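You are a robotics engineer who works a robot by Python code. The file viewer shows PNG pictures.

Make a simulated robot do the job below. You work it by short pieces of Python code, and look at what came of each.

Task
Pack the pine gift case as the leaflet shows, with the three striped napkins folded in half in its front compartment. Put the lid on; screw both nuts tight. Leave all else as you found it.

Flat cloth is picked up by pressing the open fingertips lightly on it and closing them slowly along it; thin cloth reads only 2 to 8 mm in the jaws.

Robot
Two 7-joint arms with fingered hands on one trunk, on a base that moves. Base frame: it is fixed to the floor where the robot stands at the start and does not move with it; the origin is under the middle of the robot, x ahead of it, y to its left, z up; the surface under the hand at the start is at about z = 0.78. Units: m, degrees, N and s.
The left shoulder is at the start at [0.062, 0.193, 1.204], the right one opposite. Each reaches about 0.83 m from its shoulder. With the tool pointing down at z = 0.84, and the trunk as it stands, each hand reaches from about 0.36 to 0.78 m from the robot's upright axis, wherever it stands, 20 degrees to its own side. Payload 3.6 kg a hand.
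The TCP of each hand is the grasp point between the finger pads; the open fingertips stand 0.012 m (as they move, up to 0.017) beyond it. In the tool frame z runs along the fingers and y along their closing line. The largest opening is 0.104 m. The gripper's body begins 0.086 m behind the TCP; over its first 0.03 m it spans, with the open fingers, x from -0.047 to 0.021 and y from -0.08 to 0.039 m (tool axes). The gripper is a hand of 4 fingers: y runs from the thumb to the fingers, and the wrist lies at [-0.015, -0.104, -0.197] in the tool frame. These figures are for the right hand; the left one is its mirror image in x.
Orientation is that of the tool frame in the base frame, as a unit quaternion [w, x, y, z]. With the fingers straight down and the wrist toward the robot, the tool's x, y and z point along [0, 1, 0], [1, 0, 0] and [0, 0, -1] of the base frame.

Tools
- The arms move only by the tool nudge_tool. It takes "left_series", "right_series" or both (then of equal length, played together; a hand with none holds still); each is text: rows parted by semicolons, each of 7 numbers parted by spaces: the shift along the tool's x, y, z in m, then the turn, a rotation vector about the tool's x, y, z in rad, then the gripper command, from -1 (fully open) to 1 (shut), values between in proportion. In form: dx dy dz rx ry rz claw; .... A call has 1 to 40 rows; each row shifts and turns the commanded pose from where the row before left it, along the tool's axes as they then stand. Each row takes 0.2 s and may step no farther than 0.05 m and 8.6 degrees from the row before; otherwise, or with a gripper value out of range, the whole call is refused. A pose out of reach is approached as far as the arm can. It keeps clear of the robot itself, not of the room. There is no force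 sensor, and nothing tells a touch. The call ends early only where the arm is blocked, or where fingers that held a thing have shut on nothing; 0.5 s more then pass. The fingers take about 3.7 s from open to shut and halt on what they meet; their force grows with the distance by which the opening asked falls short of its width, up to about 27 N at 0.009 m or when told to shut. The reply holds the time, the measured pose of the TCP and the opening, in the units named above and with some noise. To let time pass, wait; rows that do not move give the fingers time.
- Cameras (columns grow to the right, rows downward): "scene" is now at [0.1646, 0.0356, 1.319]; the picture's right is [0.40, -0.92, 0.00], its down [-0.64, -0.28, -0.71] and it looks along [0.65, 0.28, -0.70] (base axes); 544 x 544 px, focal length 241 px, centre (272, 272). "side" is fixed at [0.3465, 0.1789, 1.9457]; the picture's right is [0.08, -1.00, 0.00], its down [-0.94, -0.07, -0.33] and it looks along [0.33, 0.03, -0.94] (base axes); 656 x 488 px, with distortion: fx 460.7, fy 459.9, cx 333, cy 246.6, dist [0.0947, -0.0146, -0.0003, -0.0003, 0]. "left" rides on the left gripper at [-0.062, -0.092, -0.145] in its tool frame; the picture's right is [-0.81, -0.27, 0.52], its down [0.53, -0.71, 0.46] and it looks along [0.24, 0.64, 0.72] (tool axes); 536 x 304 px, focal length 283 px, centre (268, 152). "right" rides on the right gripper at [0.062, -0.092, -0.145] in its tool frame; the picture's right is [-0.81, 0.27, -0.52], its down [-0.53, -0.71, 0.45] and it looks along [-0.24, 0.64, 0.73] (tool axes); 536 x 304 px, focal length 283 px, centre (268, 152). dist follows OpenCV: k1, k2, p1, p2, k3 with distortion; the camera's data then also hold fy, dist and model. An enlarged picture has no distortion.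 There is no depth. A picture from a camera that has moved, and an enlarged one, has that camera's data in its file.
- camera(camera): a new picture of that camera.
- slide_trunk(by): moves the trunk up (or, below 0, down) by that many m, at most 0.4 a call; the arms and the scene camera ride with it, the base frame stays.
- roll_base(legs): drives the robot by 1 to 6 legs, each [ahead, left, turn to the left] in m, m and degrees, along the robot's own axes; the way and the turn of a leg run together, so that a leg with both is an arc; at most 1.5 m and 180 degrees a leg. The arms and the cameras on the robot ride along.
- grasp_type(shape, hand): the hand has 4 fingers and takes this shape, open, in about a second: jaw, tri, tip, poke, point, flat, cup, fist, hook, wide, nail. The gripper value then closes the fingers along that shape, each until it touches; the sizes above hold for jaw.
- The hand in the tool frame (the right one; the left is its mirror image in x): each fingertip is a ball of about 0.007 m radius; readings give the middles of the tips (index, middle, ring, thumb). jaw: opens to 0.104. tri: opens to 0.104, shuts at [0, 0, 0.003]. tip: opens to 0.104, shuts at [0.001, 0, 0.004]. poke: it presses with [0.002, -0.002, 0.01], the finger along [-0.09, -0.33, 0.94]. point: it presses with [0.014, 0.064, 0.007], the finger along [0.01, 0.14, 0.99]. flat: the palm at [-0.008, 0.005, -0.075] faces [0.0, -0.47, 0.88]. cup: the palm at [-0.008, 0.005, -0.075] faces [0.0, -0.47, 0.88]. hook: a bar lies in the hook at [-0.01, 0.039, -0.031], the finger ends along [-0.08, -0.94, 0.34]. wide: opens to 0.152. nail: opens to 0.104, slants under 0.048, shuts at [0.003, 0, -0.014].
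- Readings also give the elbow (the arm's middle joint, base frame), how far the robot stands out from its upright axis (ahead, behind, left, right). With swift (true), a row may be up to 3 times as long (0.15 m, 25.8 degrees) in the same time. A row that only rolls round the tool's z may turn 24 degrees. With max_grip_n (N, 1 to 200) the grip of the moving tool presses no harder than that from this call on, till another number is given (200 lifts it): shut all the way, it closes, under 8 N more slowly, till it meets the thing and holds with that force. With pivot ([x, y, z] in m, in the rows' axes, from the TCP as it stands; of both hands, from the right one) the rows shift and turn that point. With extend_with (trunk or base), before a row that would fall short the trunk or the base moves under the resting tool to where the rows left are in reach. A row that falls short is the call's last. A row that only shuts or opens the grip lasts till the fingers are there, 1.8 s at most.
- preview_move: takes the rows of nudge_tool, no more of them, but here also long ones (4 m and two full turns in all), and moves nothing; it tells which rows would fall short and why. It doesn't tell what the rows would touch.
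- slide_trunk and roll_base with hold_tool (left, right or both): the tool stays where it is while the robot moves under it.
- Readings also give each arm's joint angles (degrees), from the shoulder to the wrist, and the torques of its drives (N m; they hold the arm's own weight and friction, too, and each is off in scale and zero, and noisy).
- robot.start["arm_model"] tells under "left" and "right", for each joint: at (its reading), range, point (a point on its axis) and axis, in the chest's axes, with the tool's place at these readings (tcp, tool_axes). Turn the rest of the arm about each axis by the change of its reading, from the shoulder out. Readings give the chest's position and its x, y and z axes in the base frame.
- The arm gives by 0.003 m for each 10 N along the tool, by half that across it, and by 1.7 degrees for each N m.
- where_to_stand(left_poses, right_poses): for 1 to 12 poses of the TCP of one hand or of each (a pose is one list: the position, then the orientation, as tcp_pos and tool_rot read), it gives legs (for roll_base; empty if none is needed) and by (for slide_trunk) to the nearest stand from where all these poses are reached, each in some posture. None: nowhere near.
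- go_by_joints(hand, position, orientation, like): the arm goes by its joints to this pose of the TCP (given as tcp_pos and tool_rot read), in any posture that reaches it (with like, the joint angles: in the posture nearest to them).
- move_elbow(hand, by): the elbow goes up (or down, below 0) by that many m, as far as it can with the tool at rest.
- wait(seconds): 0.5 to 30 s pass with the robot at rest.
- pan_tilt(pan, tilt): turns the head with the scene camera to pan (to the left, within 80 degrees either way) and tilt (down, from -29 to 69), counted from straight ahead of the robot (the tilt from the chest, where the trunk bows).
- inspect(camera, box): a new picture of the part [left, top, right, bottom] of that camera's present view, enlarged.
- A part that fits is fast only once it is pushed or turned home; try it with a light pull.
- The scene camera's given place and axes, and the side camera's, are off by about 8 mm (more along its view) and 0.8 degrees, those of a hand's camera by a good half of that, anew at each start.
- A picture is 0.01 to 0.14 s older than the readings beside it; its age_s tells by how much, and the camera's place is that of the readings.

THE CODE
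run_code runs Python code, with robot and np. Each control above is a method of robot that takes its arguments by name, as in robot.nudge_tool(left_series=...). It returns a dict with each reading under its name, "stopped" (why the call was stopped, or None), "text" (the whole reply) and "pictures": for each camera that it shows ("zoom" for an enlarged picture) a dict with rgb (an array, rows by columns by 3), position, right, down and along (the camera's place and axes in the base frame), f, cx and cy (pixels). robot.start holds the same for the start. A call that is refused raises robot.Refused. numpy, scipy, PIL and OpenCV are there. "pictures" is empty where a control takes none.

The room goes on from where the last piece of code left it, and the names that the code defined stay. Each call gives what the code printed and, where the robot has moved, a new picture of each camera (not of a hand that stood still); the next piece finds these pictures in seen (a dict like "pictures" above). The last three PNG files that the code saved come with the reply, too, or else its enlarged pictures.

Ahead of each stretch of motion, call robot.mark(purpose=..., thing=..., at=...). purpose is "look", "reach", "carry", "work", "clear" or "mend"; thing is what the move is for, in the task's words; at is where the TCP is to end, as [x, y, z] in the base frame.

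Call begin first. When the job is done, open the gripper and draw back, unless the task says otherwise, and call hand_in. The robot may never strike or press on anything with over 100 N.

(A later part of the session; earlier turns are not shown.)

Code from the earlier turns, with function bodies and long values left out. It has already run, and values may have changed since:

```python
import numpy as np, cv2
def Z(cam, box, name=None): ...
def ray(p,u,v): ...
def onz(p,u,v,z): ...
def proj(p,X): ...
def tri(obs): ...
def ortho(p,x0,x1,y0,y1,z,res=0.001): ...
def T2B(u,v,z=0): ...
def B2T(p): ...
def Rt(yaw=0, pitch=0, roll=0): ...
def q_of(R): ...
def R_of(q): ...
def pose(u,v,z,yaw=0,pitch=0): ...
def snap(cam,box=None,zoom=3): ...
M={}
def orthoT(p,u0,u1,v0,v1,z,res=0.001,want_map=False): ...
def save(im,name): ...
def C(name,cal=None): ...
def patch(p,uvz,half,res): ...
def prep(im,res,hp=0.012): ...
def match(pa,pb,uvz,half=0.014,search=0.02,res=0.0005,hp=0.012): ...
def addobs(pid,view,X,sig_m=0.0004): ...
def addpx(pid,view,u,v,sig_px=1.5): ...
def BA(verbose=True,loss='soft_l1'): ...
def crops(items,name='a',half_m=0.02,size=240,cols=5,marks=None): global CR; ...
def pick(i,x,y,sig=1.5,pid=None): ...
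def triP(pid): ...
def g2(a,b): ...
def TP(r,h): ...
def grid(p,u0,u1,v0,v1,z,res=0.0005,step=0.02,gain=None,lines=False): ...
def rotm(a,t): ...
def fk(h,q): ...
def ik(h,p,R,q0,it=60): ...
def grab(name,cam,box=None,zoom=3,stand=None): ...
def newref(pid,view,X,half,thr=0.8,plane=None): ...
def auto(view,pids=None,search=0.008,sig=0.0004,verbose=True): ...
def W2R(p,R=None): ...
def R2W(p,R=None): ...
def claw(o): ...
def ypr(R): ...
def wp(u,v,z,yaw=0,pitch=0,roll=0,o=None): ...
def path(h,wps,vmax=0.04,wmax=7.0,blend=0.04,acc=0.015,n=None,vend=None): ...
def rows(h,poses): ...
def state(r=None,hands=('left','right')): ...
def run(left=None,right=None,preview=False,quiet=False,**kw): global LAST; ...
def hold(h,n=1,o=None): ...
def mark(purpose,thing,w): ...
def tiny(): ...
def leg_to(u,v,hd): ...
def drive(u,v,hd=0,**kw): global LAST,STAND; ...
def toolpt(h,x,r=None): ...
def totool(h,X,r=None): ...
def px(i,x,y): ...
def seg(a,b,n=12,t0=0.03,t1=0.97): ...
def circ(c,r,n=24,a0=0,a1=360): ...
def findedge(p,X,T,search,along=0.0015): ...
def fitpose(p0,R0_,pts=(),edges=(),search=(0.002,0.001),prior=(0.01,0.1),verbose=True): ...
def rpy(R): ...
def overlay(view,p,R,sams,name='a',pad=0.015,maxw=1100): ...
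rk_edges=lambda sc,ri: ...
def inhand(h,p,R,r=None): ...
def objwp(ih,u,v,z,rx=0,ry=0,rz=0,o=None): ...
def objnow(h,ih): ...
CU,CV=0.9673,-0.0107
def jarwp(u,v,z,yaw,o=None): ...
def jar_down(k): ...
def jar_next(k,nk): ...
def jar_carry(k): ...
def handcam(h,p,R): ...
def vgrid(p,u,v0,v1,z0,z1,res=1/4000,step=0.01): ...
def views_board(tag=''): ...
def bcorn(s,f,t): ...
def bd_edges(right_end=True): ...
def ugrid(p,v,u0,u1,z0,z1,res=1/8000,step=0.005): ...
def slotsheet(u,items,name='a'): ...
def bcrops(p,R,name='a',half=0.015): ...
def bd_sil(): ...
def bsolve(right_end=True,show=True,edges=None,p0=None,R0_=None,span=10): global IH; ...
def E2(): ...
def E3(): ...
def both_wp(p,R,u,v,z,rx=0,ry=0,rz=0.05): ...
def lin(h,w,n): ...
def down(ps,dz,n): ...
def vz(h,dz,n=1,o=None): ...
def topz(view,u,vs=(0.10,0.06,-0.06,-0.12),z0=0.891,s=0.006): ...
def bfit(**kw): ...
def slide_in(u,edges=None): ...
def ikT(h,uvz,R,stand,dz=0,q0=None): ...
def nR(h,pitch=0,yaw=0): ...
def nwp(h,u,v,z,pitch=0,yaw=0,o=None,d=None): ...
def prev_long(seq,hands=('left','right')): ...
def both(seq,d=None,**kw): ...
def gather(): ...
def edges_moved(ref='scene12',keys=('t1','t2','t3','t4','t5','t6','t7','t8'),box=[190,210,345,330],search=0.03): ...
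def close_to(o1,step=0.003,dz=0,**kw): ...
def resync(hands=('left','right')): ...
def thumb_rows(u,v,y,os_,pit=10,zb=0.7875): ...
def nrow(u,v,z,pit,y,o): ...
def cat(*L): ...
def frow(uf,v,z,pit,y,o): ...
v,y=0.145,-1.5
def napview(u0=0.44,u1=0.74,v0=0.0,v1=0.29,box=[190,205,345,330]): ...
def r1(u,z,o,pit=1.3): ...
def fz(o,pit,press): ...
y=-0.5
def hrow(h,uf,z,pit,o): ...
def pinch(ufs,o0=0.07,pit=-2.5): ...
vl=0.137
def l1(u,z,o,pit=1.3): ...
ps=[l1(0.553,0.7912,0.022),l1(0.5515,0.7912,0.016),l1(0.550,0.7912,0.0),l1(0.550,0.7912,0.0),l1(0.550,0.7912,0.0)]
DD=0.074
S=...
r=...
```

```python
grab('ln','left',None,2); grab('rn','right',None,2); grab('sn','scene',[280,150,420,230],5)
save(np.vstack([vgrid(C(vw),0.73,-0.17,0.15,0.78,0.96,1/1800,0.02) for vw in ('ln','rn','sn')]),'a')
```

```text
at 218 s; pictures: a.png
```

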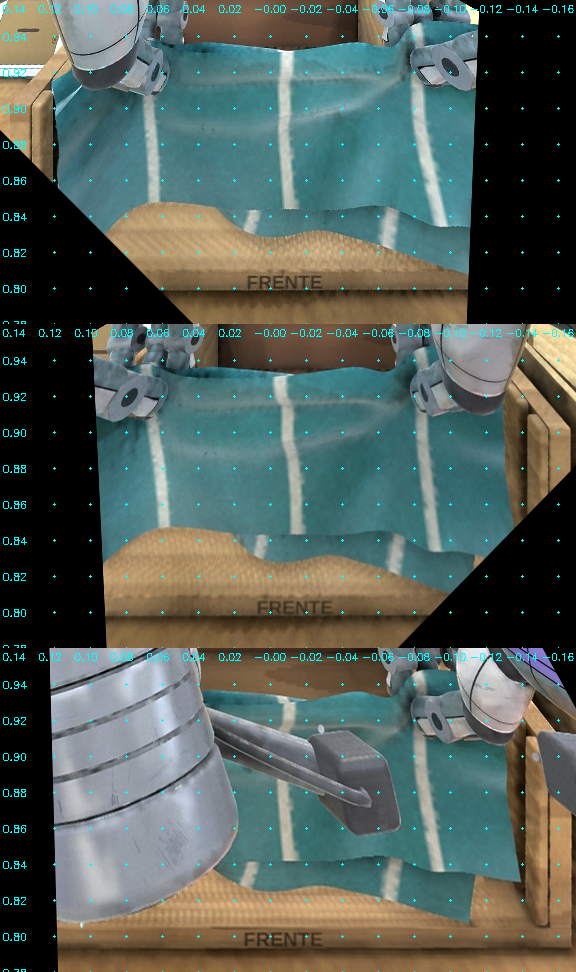

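```python
def lay(zf=0.0,uend=0.803,ustart=0.903,L=0.095,vc=CV,d=0.073):
    z0=0.793+zf+L
    S1=both([(ustart-0.04,vc,0.935,23,0,0.0),(ustart,vc,z0+0.03,25,0,0.0)],d=d,acc=0.006,vmax=0.022)
    r=run(**S1,preview=True)
    if 'every row is in reach' not in r['text']: return
    r=run(**S1,quiet=True)
    if r['stopped']: resync(); return
    S2=both([(ustart-0.008,vc,z0+0.008,26,0,0.0),(ustart-0.035,vc,z0-0.012,29,0,0.0),(uend+0.03,vc,0.793+zf+0.05,33,0,0.0),(uend,vc,0.793+zf+0.021,35,0,0.0)],d=d,acc=0.005,vmax=0.012,blend=0.02)
    r=run(**S2,preview=True)
    if 'every row is in reach' not in r['text']: return
    r=run(**S2); print(r['left_fingertips'],r['right_fingertips'])
    if r['stopped']: resync()
def caseview(z=0.797):
    grab('ln','left',None,2); grab('rn','right',None,2); grab('dn','side',[250,170,415,285],4); grab('sn','scene',[255,120,430,220],4)
    save(np.vstack([np.hstack([grid(C(vw),0.73,0.94,-0.17,0.15,z,1/1700,step=0.02) for vw in vs]) for vs in (('dn','sn'),('ln','rn'))]),'a')
lay(); caseview()
```

```text
11 rows; every row is in reach
left fingertips at the last pose, as now bent (base frame): [[0.858, 0.312, 0.918], [0.855, 0.328, 0.916], [0.847, 0.343, 0.916], [0.843, 0.314, 0.913]]
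right fingertips at the last pose, as now bent (base frame): [[0.896, 0.186, 0.919], [0.902, 0.169, 0.918], [0.904, 0.152, 0.917], [0.886, 0.175, 0.915]]
NOTE ["left joints allow a turn about the tool's z of: [30.0, -50.0]", "right joints allow a turn about the tool's z of: [110.0, -60.0]"]
14 rows; every row is in reach
left fingertips at the last pose, as now bent (base frame): [[0.762, 0.283, 0.815], [0.759, 0.3, 0.813], [0.751, 0.315, 0.812], [0.748, 0.286, 0.808]]
right fingertips at the last pose, as now bent (base frame): [[0.8, 0.158, 0.817], [0.806, 0.141, 0.816], [0.808, 0.124, 0.814], [0.79, 0.147, 0.811]]
NOTE ["left joints allow a turn about the tool's z of: [150.0, -90.0]", "right joints allow a turn about the tool's z of: [240.0, -300.0]"]
left uvz [0.8033 0.0628 0.8133] ypr [-5.  34.8 -5.9] open 0.0015 err_uvz_mm [ 0.3  0.5 -0.7] rot 0.23 q [ 68.   9. -76.  74. -30. -52.  92.] elb [0.46 0.36 0.98]
right uvz [ 0.8028 -0.0842  0.8146] ypr [ 4.6 35.1  6.1] open 0.005 err_uvz_mm [-0.2 -0.5  0.6] rot 0.34 q [ 52.  46. -52.  87. -28. -21.  91.] elb [ 0.36 -0.26  1.01]
t 224.6 stopped None base [0.1319, 0.1834, 16.0] chest [0.1763, 0.2004, 1.2126]
[[-0.0069, 0.0088, 0.0038], [0.011, 0.0074, 0.0039], [0.0271, 0.0029, -0.0002], [-0.0009, -0.0062, 0.0011]] [[0.0067, 0.0104, 0.0049], [-0.0115, 0.0086, 0.0032], [-0.0273, 0.0048, 0.0003], [0.0009, -0.0039, 0.0003]]
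at 225 s; pictures: scene, right, left, side, a.png
```

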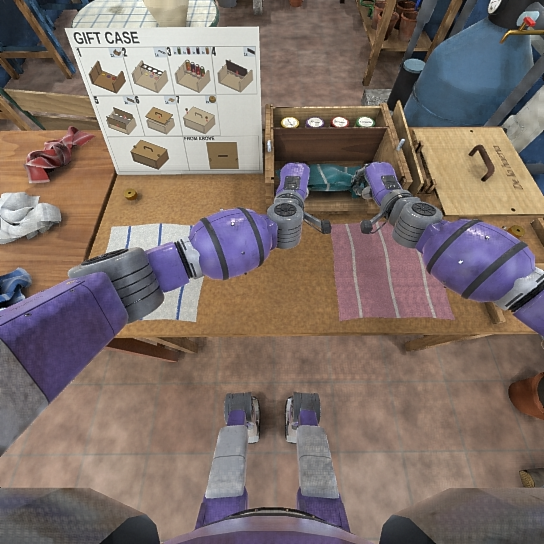

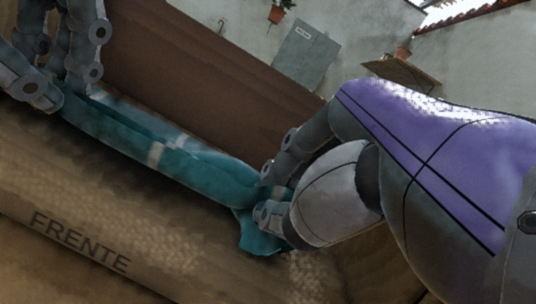

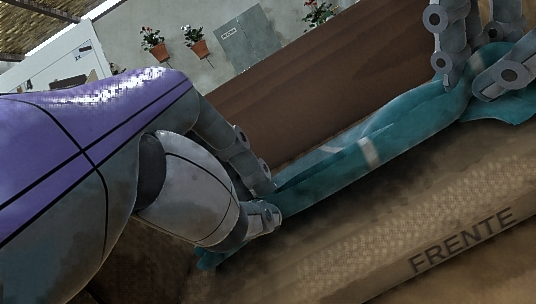

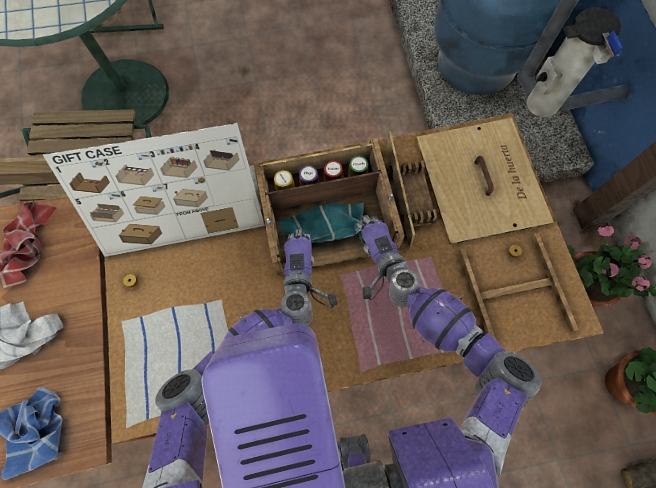

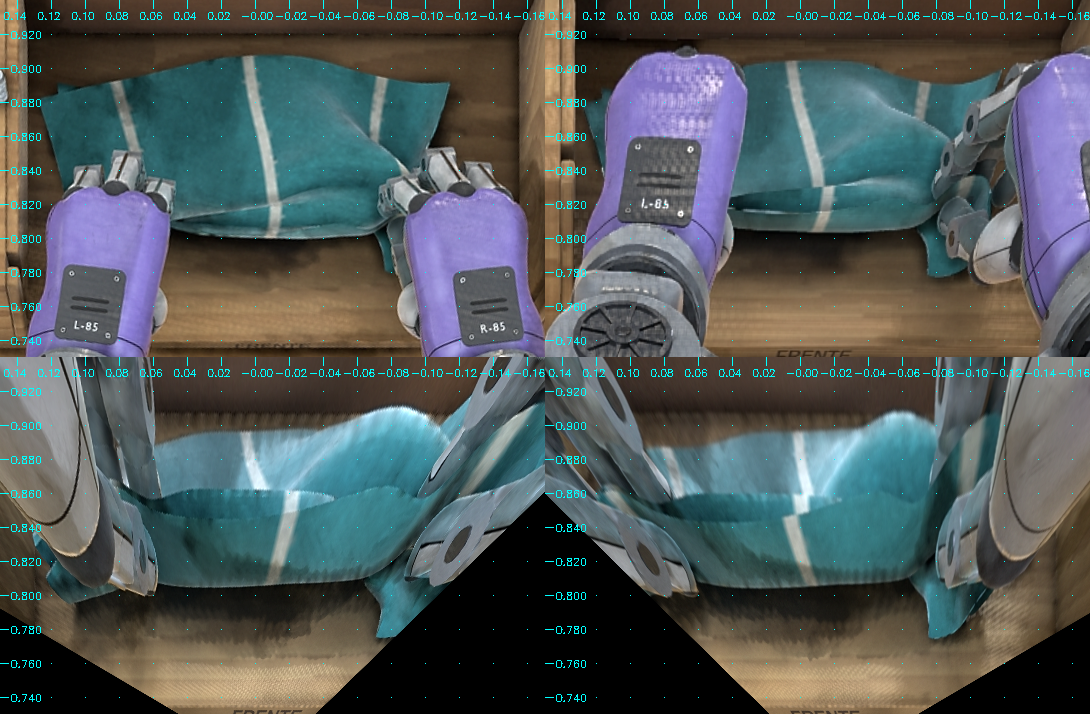

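```python
state()
```

```text
left uvz [0.8033 0.0628 0.8133] ypr [-5.  34.8 -5.9] open 0.0015 err_uvz_mm [ 0.3  0.5 -0.7] rot 0.23 q [ 68.   9. -76.  74. -30. -52.  92.] elb [0.46 0.36 0.98]
right uvz [ 0.8028 -0.0842  0.8146] ypr [ 4.6 35.1  6.1] open 0.005 err_uvz_mm [-0.2 -0.5  0.6] rot 0.34 q [ 52.  46. -52.  87. -28. -21.  91.] elb [ 0.36 -0.26  1.01]
t 224.6 stopped None base [0.1319, 0.1834, 16.0] chest [0.1763, 0.2004, 1.2126]
at 225 s; pictures: none, as the robot has not moved
```

```python
caseview()
save(M['ln']['rgb'],'b'); save(M['rn']['rgb'],'c')
```

```text
at 225 s; pictures: a.png, b.png, c.png
```

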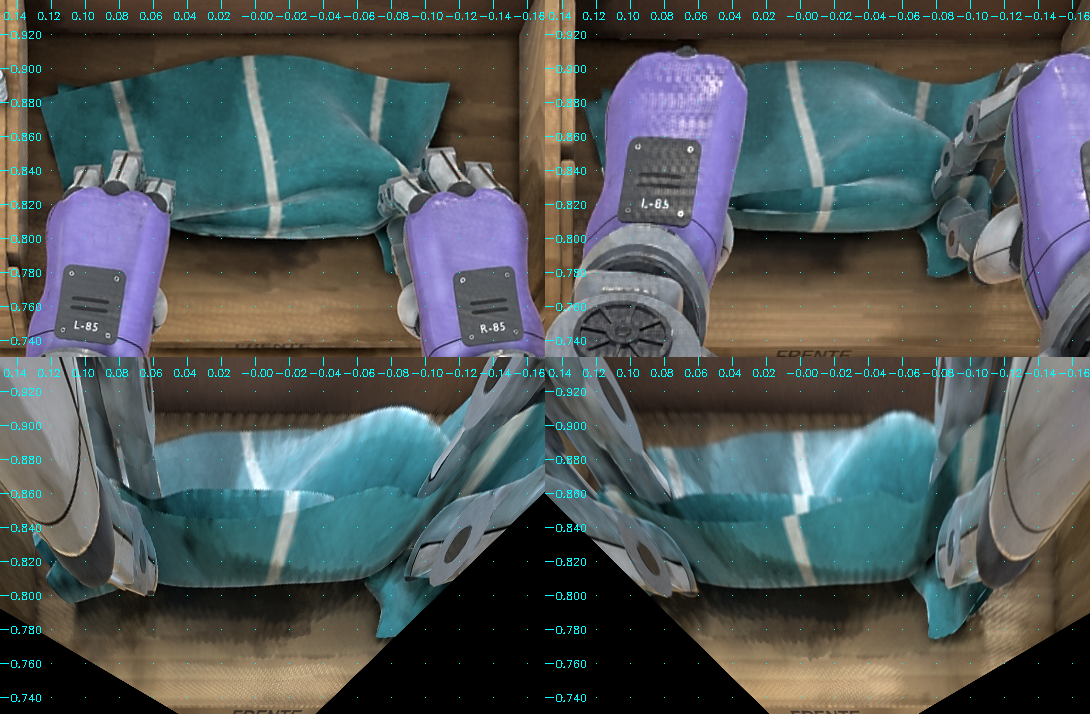

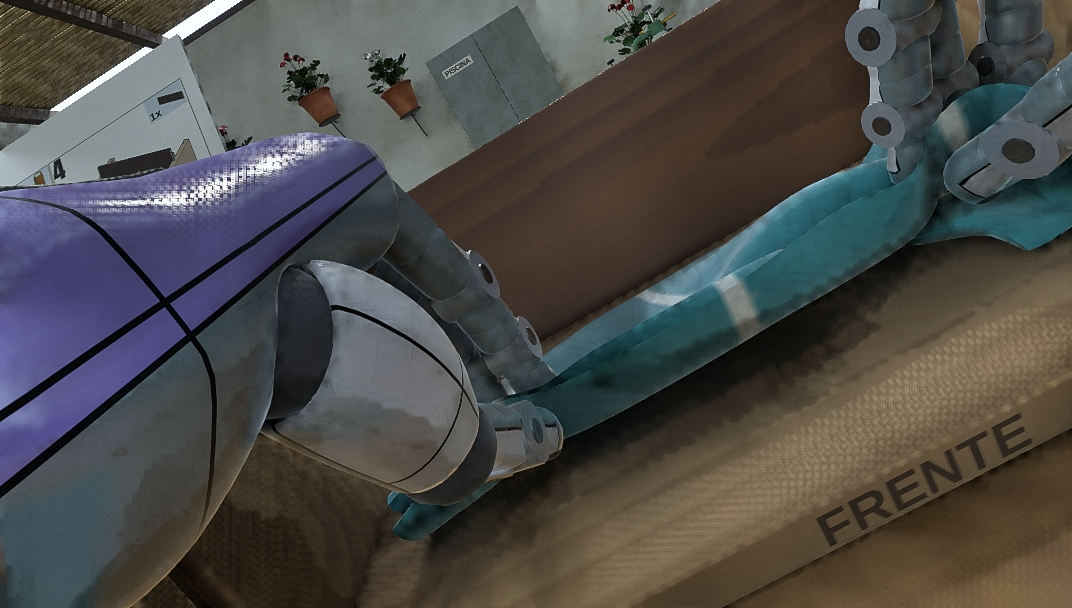

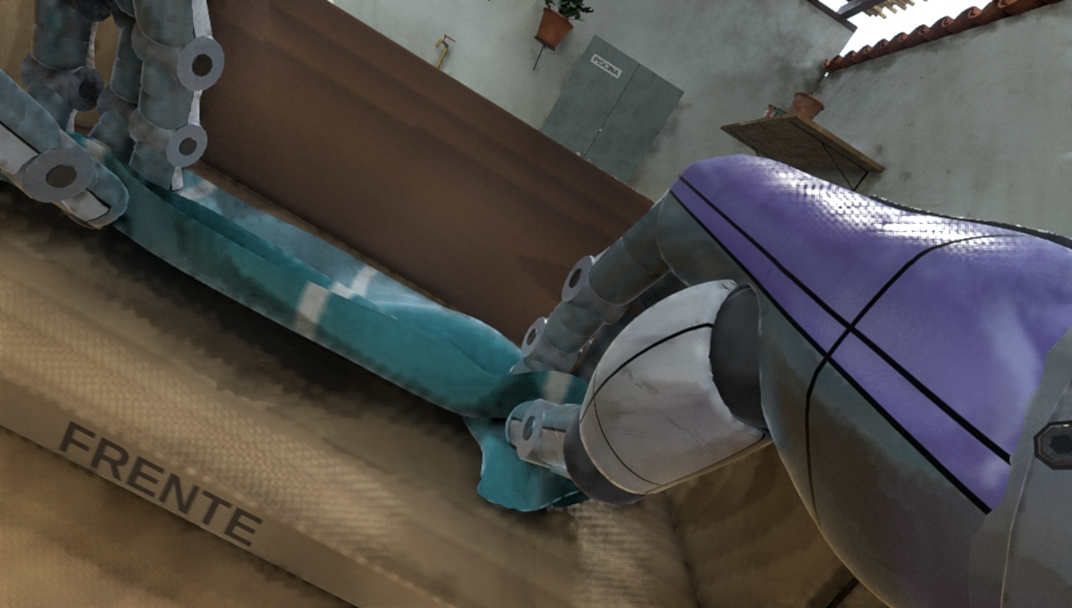

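```python
S=both([(0.745,CV,0.822,35,0,0.0),(0.715,CV,0.86,32,0,0.0),(0.73,CV,0.925,27,0,0.0)],d=0.074,acc=0.006,vmax=0.02,blend=0.03)
r=run(**S,preview=True)
if 'every row is in reach' in r['text']:
    mark('mend','teal napkin',S['right'][-1])
    r=run(**S)
    if r['stopped']: resync()
    grab('ln','left',None,2); grab('rn','right',None,2); grab('dn','side',[230,170,435,325],4); grab('sn','scene',[235,120,430,260],4)
    save(np.vstack([M['ln']['rgb'],M['rn']['rgb']]),'a'); save(M['dn']['rgb'],'b'); save(M['sn']['rgb'],'c')
```

```text
12 rows; every row is in reach
left fingertips at the last pose, as now bent (base frame): [[0.692, 0.264, 0.925], [0.689, 0.28, 0.923], [0.68, 0.295, 0.923], [0.677, 0.266, 0.919]]
right fingertips at the last pose, as now bent (base frame): [[0.73, 0.136, 0.926], [0.736, 0.119, 0.925], [0.738, 0.102, 0.924], [0.72, 0.125, 0.922]]
NOTE ["left joints allow a turn about the tool's z of: [80.0, -90.0]", "right joints allow a turn about the tool's z of: [90.0, -30.0]"]
left uvz [0.7299 0.0636 0.924 ] ypr [-5.2 27.  -6. ] open 0.0015 err_uvz_mm [-0.1  0.3 -1. ] rot 0.2 q [ 71.  15. -70. 106.  -9. -77.  72.] elb [0.47 0.39 1.  ]
right uvz [ 0.7292 -0.085   0.9244] ypr [ 4.9 27.   6.1] open 0.005 err_uvz_mm [-0.8 -0.3 -0.6] rot 0.12 q [ 61.  67. -58. 119.   7. -40.  74.] elb [ 0.34 -0.33  1.1 ]
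t 227.5 stopped None base [0.1319, 0.1834, 16.0] chest [0.1763, 0.2004, 1.2124]
at 229 s; pictures: scene, right, left, side, a.png, b.png, c.png
```

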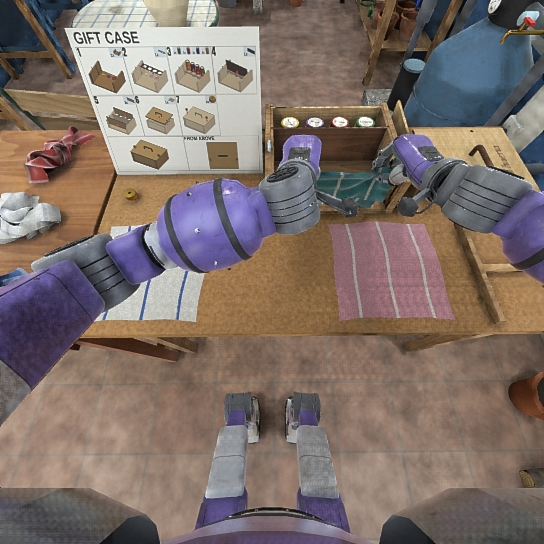

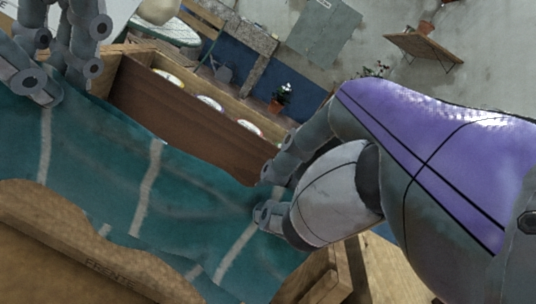

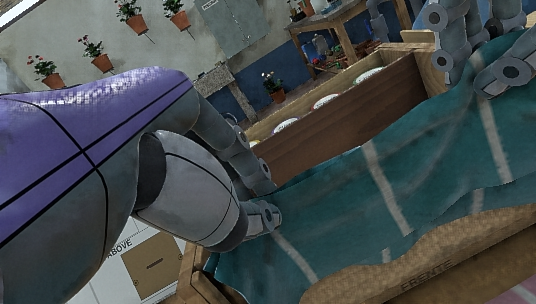

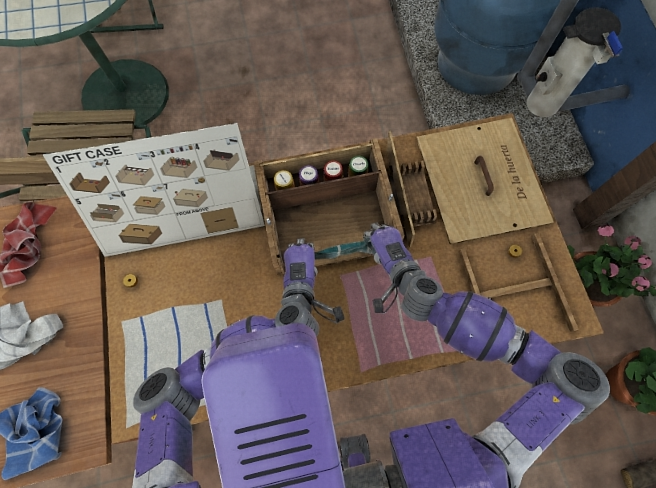

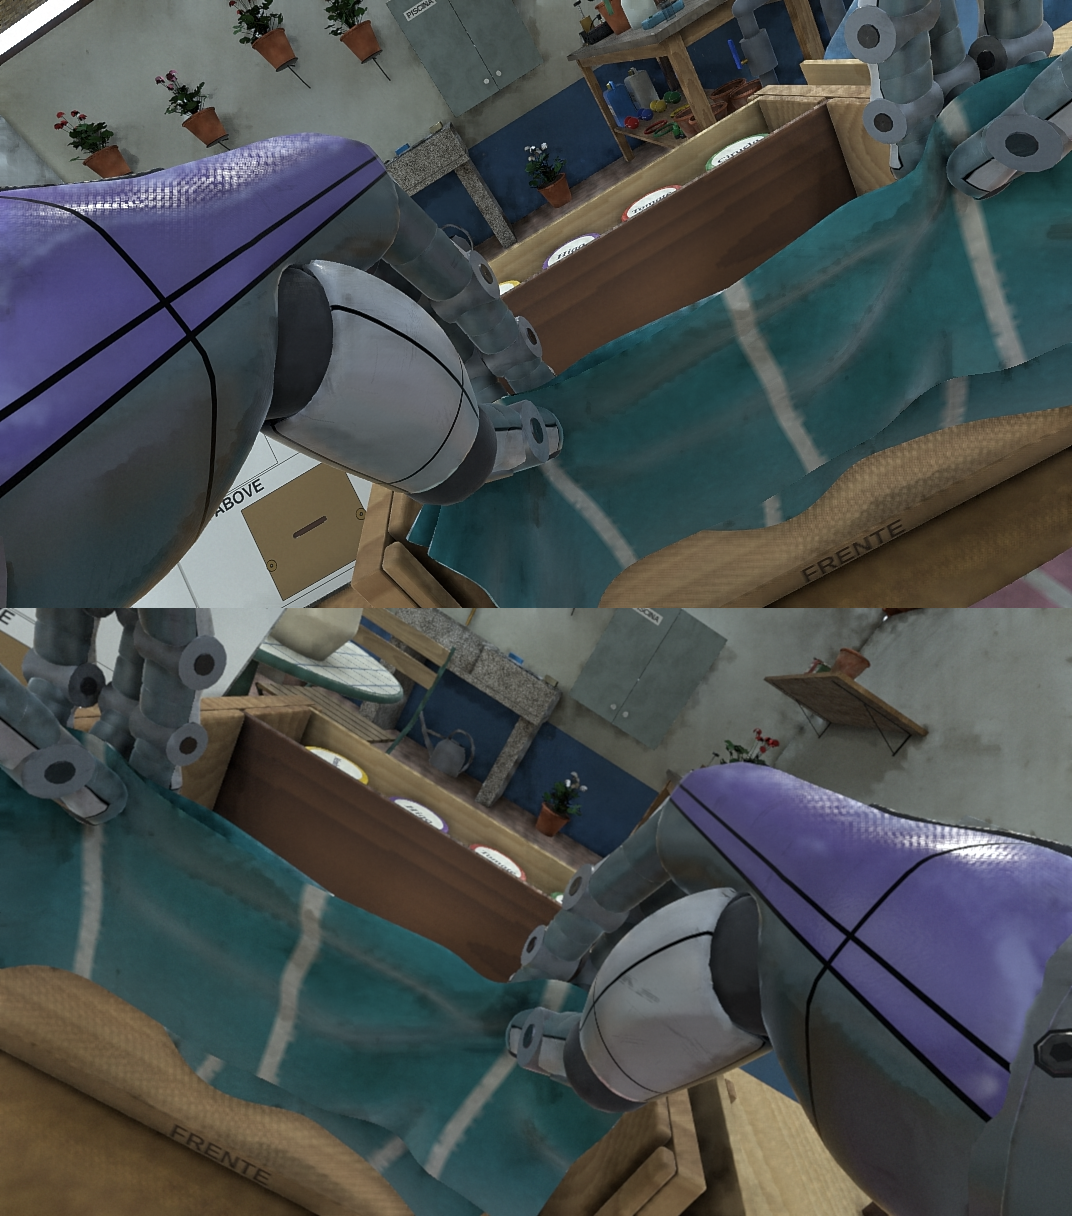

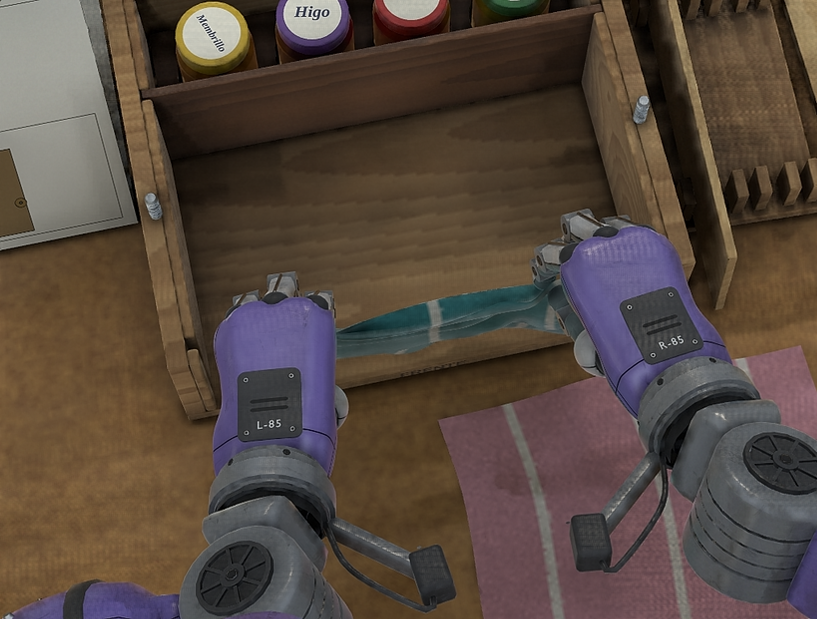

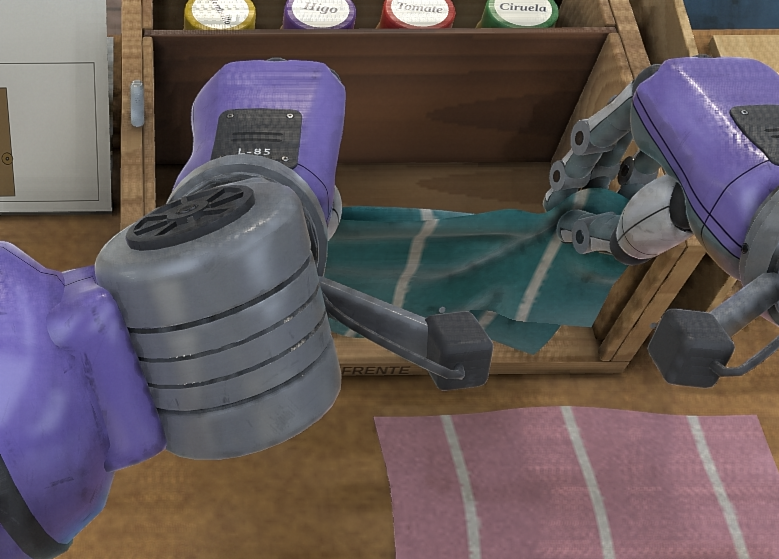

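```python
L_,R_,S_=C('ln'),C('rn'),C('sn')
for n,a,b in [('near c',(812,470),(268,469)),('far c',(772,523),(200,470)),('near r',(1014,365),(432,567)),('far r',(952,423),(378,560)),('near l',(628,563),(85,369)),('top c',(735,285),(315,280))]:
    try:
        print(n,tri([(L_,*a),(R_,*b)]))
    except Exception as e: print(e)
```

```text
near c (array([0.7226, 0.2016, 0.8246]), [0.0005862450931062519, 0.0005862450931062996])
far c (array([0.714 , 0.2236, 0.8101]), [0.0005284127478953507, 0.0005284127478953901])
near r (array([0.731 , 0.1254, 0.8367]), [0.00020024519421735587, 0.00020024519421732676])
far r (array([0.7414, 0.1464, 0.8072]), [0.00013581223794905536, 0.0001358122379491246])
near l (array([0.703 , 0.2819, 0.8218]), [0.00040876645852879194, 0.0004087664585287638])
top c (array([0.6916, 0.1973, 0.9315]), [7.574229400443468e-06, 7.574229400556176e-06])
at 229 s; pictures: none, as the robot has not moved
```

```python
for n,a,b in [('near c',(812,470),(268,469)),('far c',(772,523),(200,470)),('near r',(1014,365),(432,567)),('far r',(952,423),(378,560)),('near l',(628,563),(85,369)),('top c',(735,285),(315,280))]:
    print(n,B2T(tri([(L_,*a),(R_,*b)])[0]))
save(np.vstack([vgrid(C(v),0.75,-0.17,0.15,0.78,0.95,1/2600,0.02) for v in ('ln','rn','sn')]),'a')
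```

```text
near c [ 0.7501 -0.012   0.8246]
far c [0.7481 0.0116 0.8101]
near r [ 0.7365 -0.0874  0.8367]
far r [ 0.7524 -0.0702  0.8072]
near l [0.7541 0.0706 0.8218]
top c [ 0.7192 -0.0072  0.9315]
at 229 s; pictures: a.png
```

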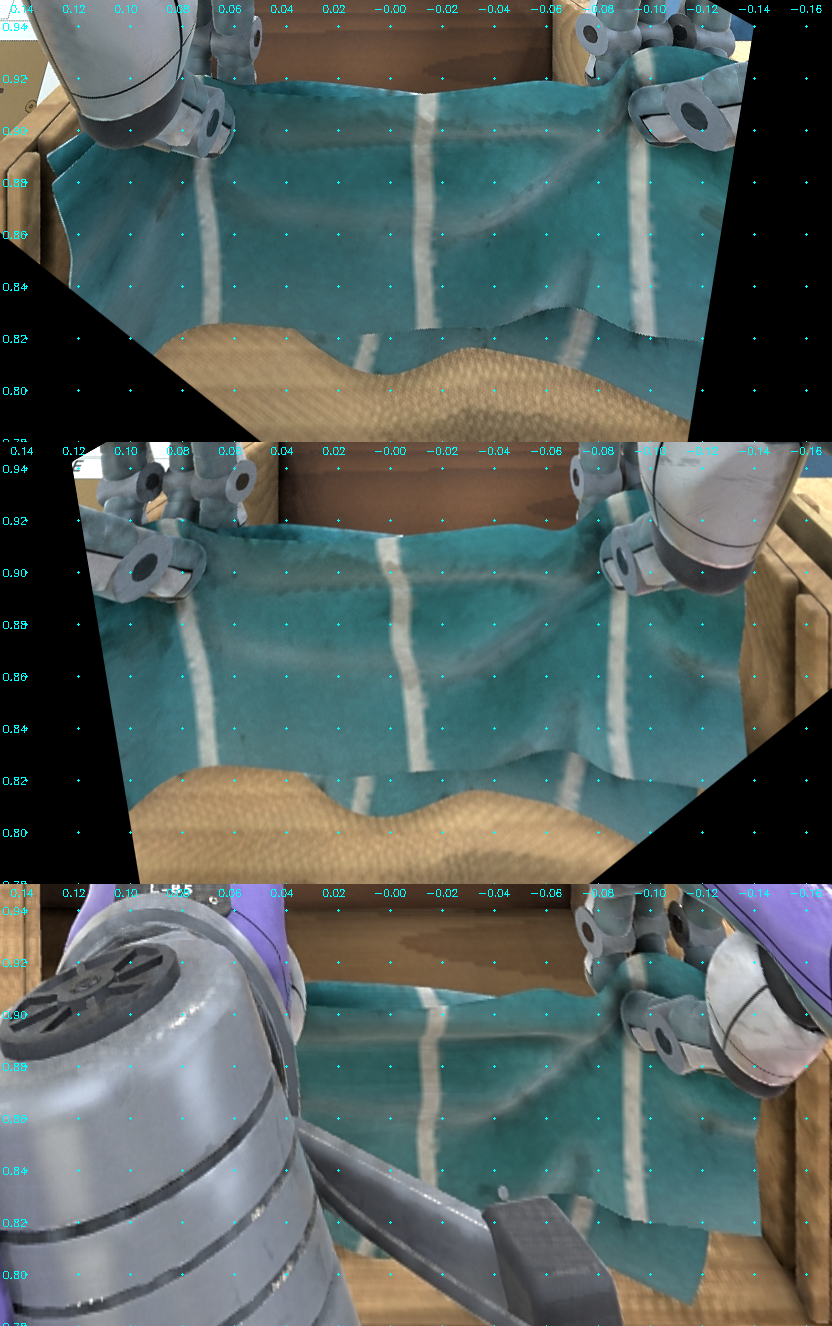

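```python
def lay(zf=0.0,uend=0.796,ustart=0.908,vc=CV,d=0.074,pre=[],zc=0.0):
    S1=both(pre+[(ustart-0.06,vc,0.94+zf,26,0,0.0),(ustart,vc,0.922+zf+zc,25,0,0.0)],d=d,acc=0.006,vmax=0.024)
    r=run(**S1,preview=True)
    if 'every row is in reach' not in r['text']: return
    r=run(**S1,quiet=True)
    if r['stopped']: resync(); return
    S2=both([(ustart-0.008,vc,0.905+zf+zc,26,0,0.0),(ustart-0.058,vc,0.878+zf,30,0,0.0),(uend+0.018,vc,0.793+zf+0.045,35,0,0.0),(uend,vc,0.793+zf+0.021,37,0,0.0)],d=d,acc=0.006,vmax=0.014,blend=0.02)
    r=run(**S2,preview=True)
    if 'every row is in reach' not in r['text']: return
    r=run(**S2); print(r['left_fingertips'],r['right_fingertips'])
    if r['stopped']: resync()
mark('carry','teal napkin',nwp('right',0.796,CV,0.814,37,0,0,0.074))
lay()
caseview(); save(np.vstack([M['ln']['rgb'],M['rn']['rgb']]),'b')
```

```text
11 rows; every row is in reach
left fingertips at the last pose, as now bent (base frame): [[0.863, 0.314, 0.921], [0.859, 0.331, 0.919], [0.851, 0.346, 0.919], [0.848, 0.317, 0.916]]
right fingertips at the last pose, as now bent (base frame): [[0.901, 0.186, 0.923], [0.907, 0.169, 0.922], [0.909, 0.153, 0.921], [0.891, 0.175, 0.919]]
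NOTE ["left joints allow a turn about the tool's z of: [30.0, -50.0]", "right joints allow a turn about the tool's z of: [110.0, -10.0]"]
13 rows; every row is in reach
left fingertips at the last pose, as now bent (base frame): [[0.755, 0.283, 0.815], [0.752, 0.3, 0.812], [0.743, 0.314, 0.812], [0.742, 0.285, 0.807]]
right fingertips at the last pose, as now bent (base frame): [[0.793, 0.154, 0.817], [0.8, 0.137, 0.816], [0.802, 0.121, 0.814], [0.784, 0.144, 0.81]]
NOTE ["left joints allow a turn about the tool's z of: [180.0, -110.0]", "right joints allow a turn about the tool's z of: [270.0, -300.0]"]
left uvz [0.796  0.0635 0.8127] ypr [-5.1 36.9 -6. ] open 0.0 err_uvz_mm [ 0.   0.2 -1.3] rot 0.18 q [ 62.   9. -70.  75. -37. -50.  90.] elb [0.44 0.35 0.96]
right uvz [ 0.7956 -0.0852  0.8131] ypr [ 5. 37.  6.] open 0.005 err_uvz_mm [-0.4 -0.5 -0.9] rot 0.04 q [ 41.  40. -35.  88. -20. -16.  70.] elb [ 0.33 -0.24  0.97]
t 235.0 stopped None base [0.1319, 0.1834, 16.0] chest [0.1763, 0.2005, 1.2129]
[[-0.0069, 0.0088, 0.0038], [0.0116, 0.0088, 0.0042], [0.0272, 0.0009, 0.0002], [-0.0009, -0.0061, 0.0028]] [[0.0067, 0.0104, 0.0049], [-0.0115, 0.0086, 0.0032], [-0.0273, 0.0048, 0.0003], [0.0009, -0.0039, 0.0003]]
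at 235 s; pictures: scene, right, left, side, a.png, b.png
```

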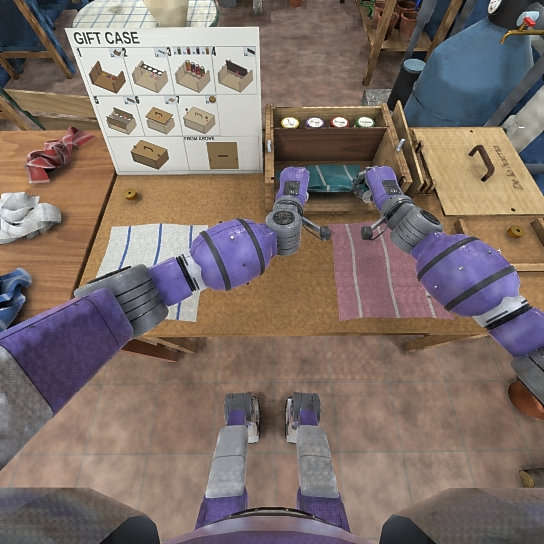

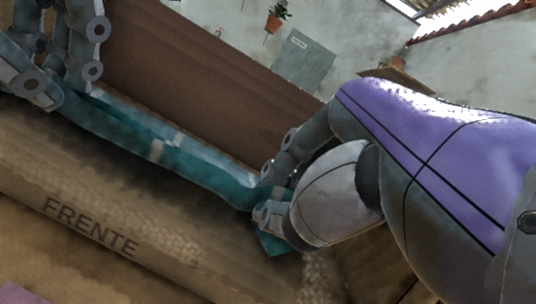

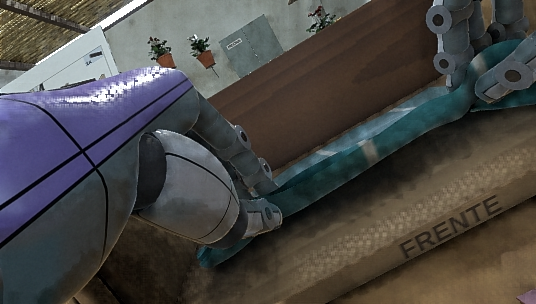

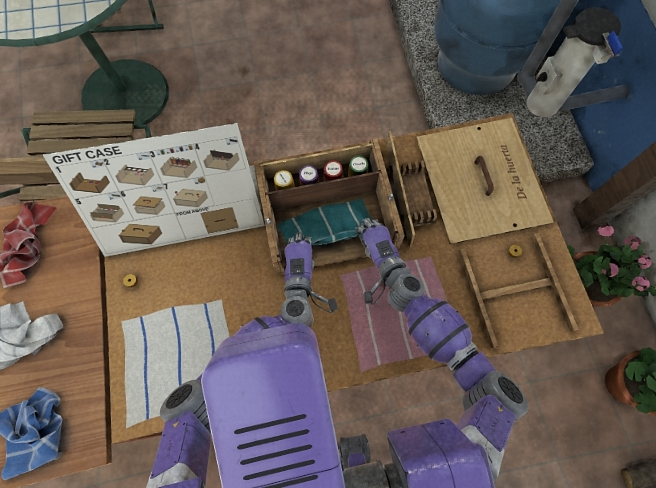

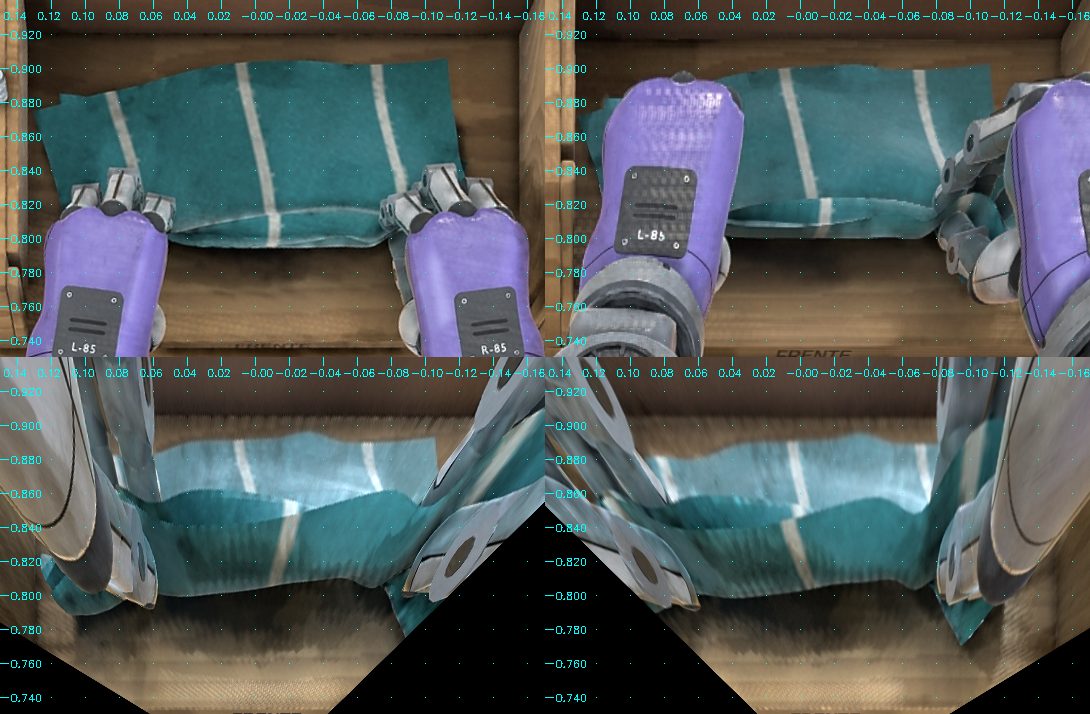

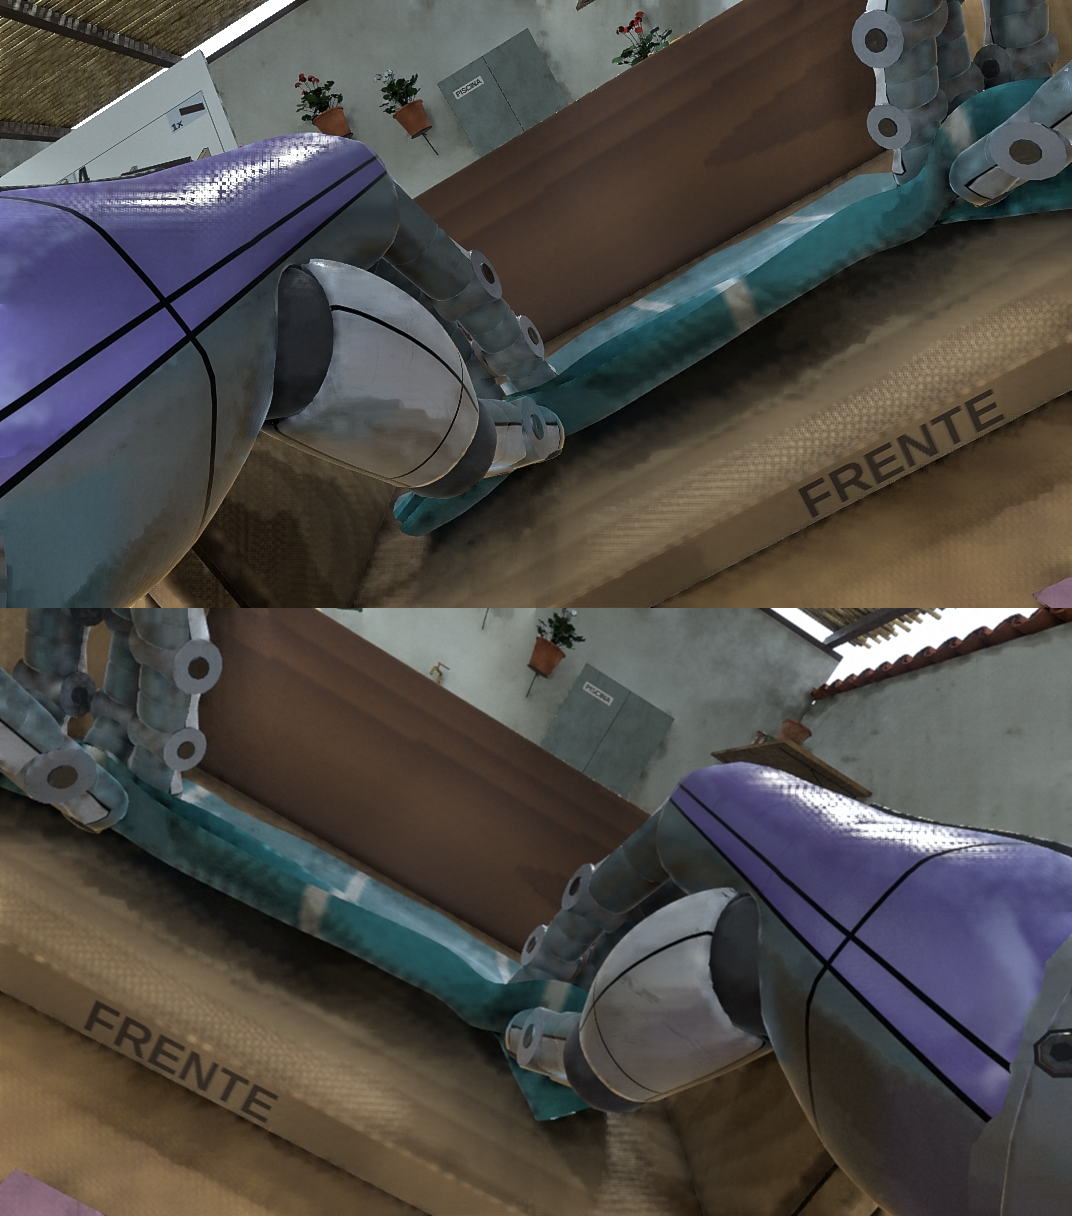

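```python
mark('mend','teal napkin',nwp('right',0.886,CV,0.815,27,0,0,0.074))
def go(seq,d=0.074,quiet=True,**kw):
    S=both(seq,d=d,**kw)
    r=robot.preview_move(**{h+'_series':rows(h,p[:40]) for h,p in S.items()})
    if 'every row is in reach' not in r['text']: print(r['text']); return False
    r=run(**S,quiet=quiet)
    if r['stopped']: print('STOP',r['stopped']); resync(); return False
    return True
vc=CV-0.002
ok=go([(0.755,vc,0.85,32,0,0.0),(0.712,vc,0.915,22,0,0.0)],acc=0.006,vmax=0.022,blend=0.03)
if ok: ok=go([(0.735,vc,0.893,19,0,0.0),(0.80,vc,0.862,19,0,0.0),(0.862,vc,0.832,24,0,0.0),(0.884,vc,0.816,27,0,0.0)],acc=0.006,vmax=0.016,blend=0.02,quiet=False)
caseview(); save(np.vstack([M['ln']['rgb'],M['rn']['rgb']]),'b')
```

```text
NOTE ["left joints allow a turn about the tool's z of: [240.0, -80.0]", "right joints allow a turn about the tool's z of: [120.0, -30.0]"]
NOTE ["left joints allow a turn about the tool's z of: [60.0, -40.0]", "right joints allow a turn about the tool's z of: [110.0, -10.0]"]
left uvz [0.883  0.0612 0.8147] ypr [-5.4 26.8 -5.7] open 0.0 err_uvz_mm [-1.  -0.1 -1.3] rot 0.44 q [ 76.  -2. -66.  46. -15. -36.  78.] elb [0.49 0.29 1.02]
right uvz [ 0.8832 -0.0877  0.8163] ypr [ 4.7 27.   6. ] open 0.005 err_uvz_mm [-0.8 -1.   0.3] rot 0.36 q [ 68.  35. -54.  65.  20. -17.  44.] elb [ 0.44 -0.21  1.02]
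t 241.3 stopped None base [0.1319, 0.1834, 16.0] chest [0.1761, 0.2004, 1.2127]
at 241 s; pictures: scene, right, left, side, a.png, b.png
```

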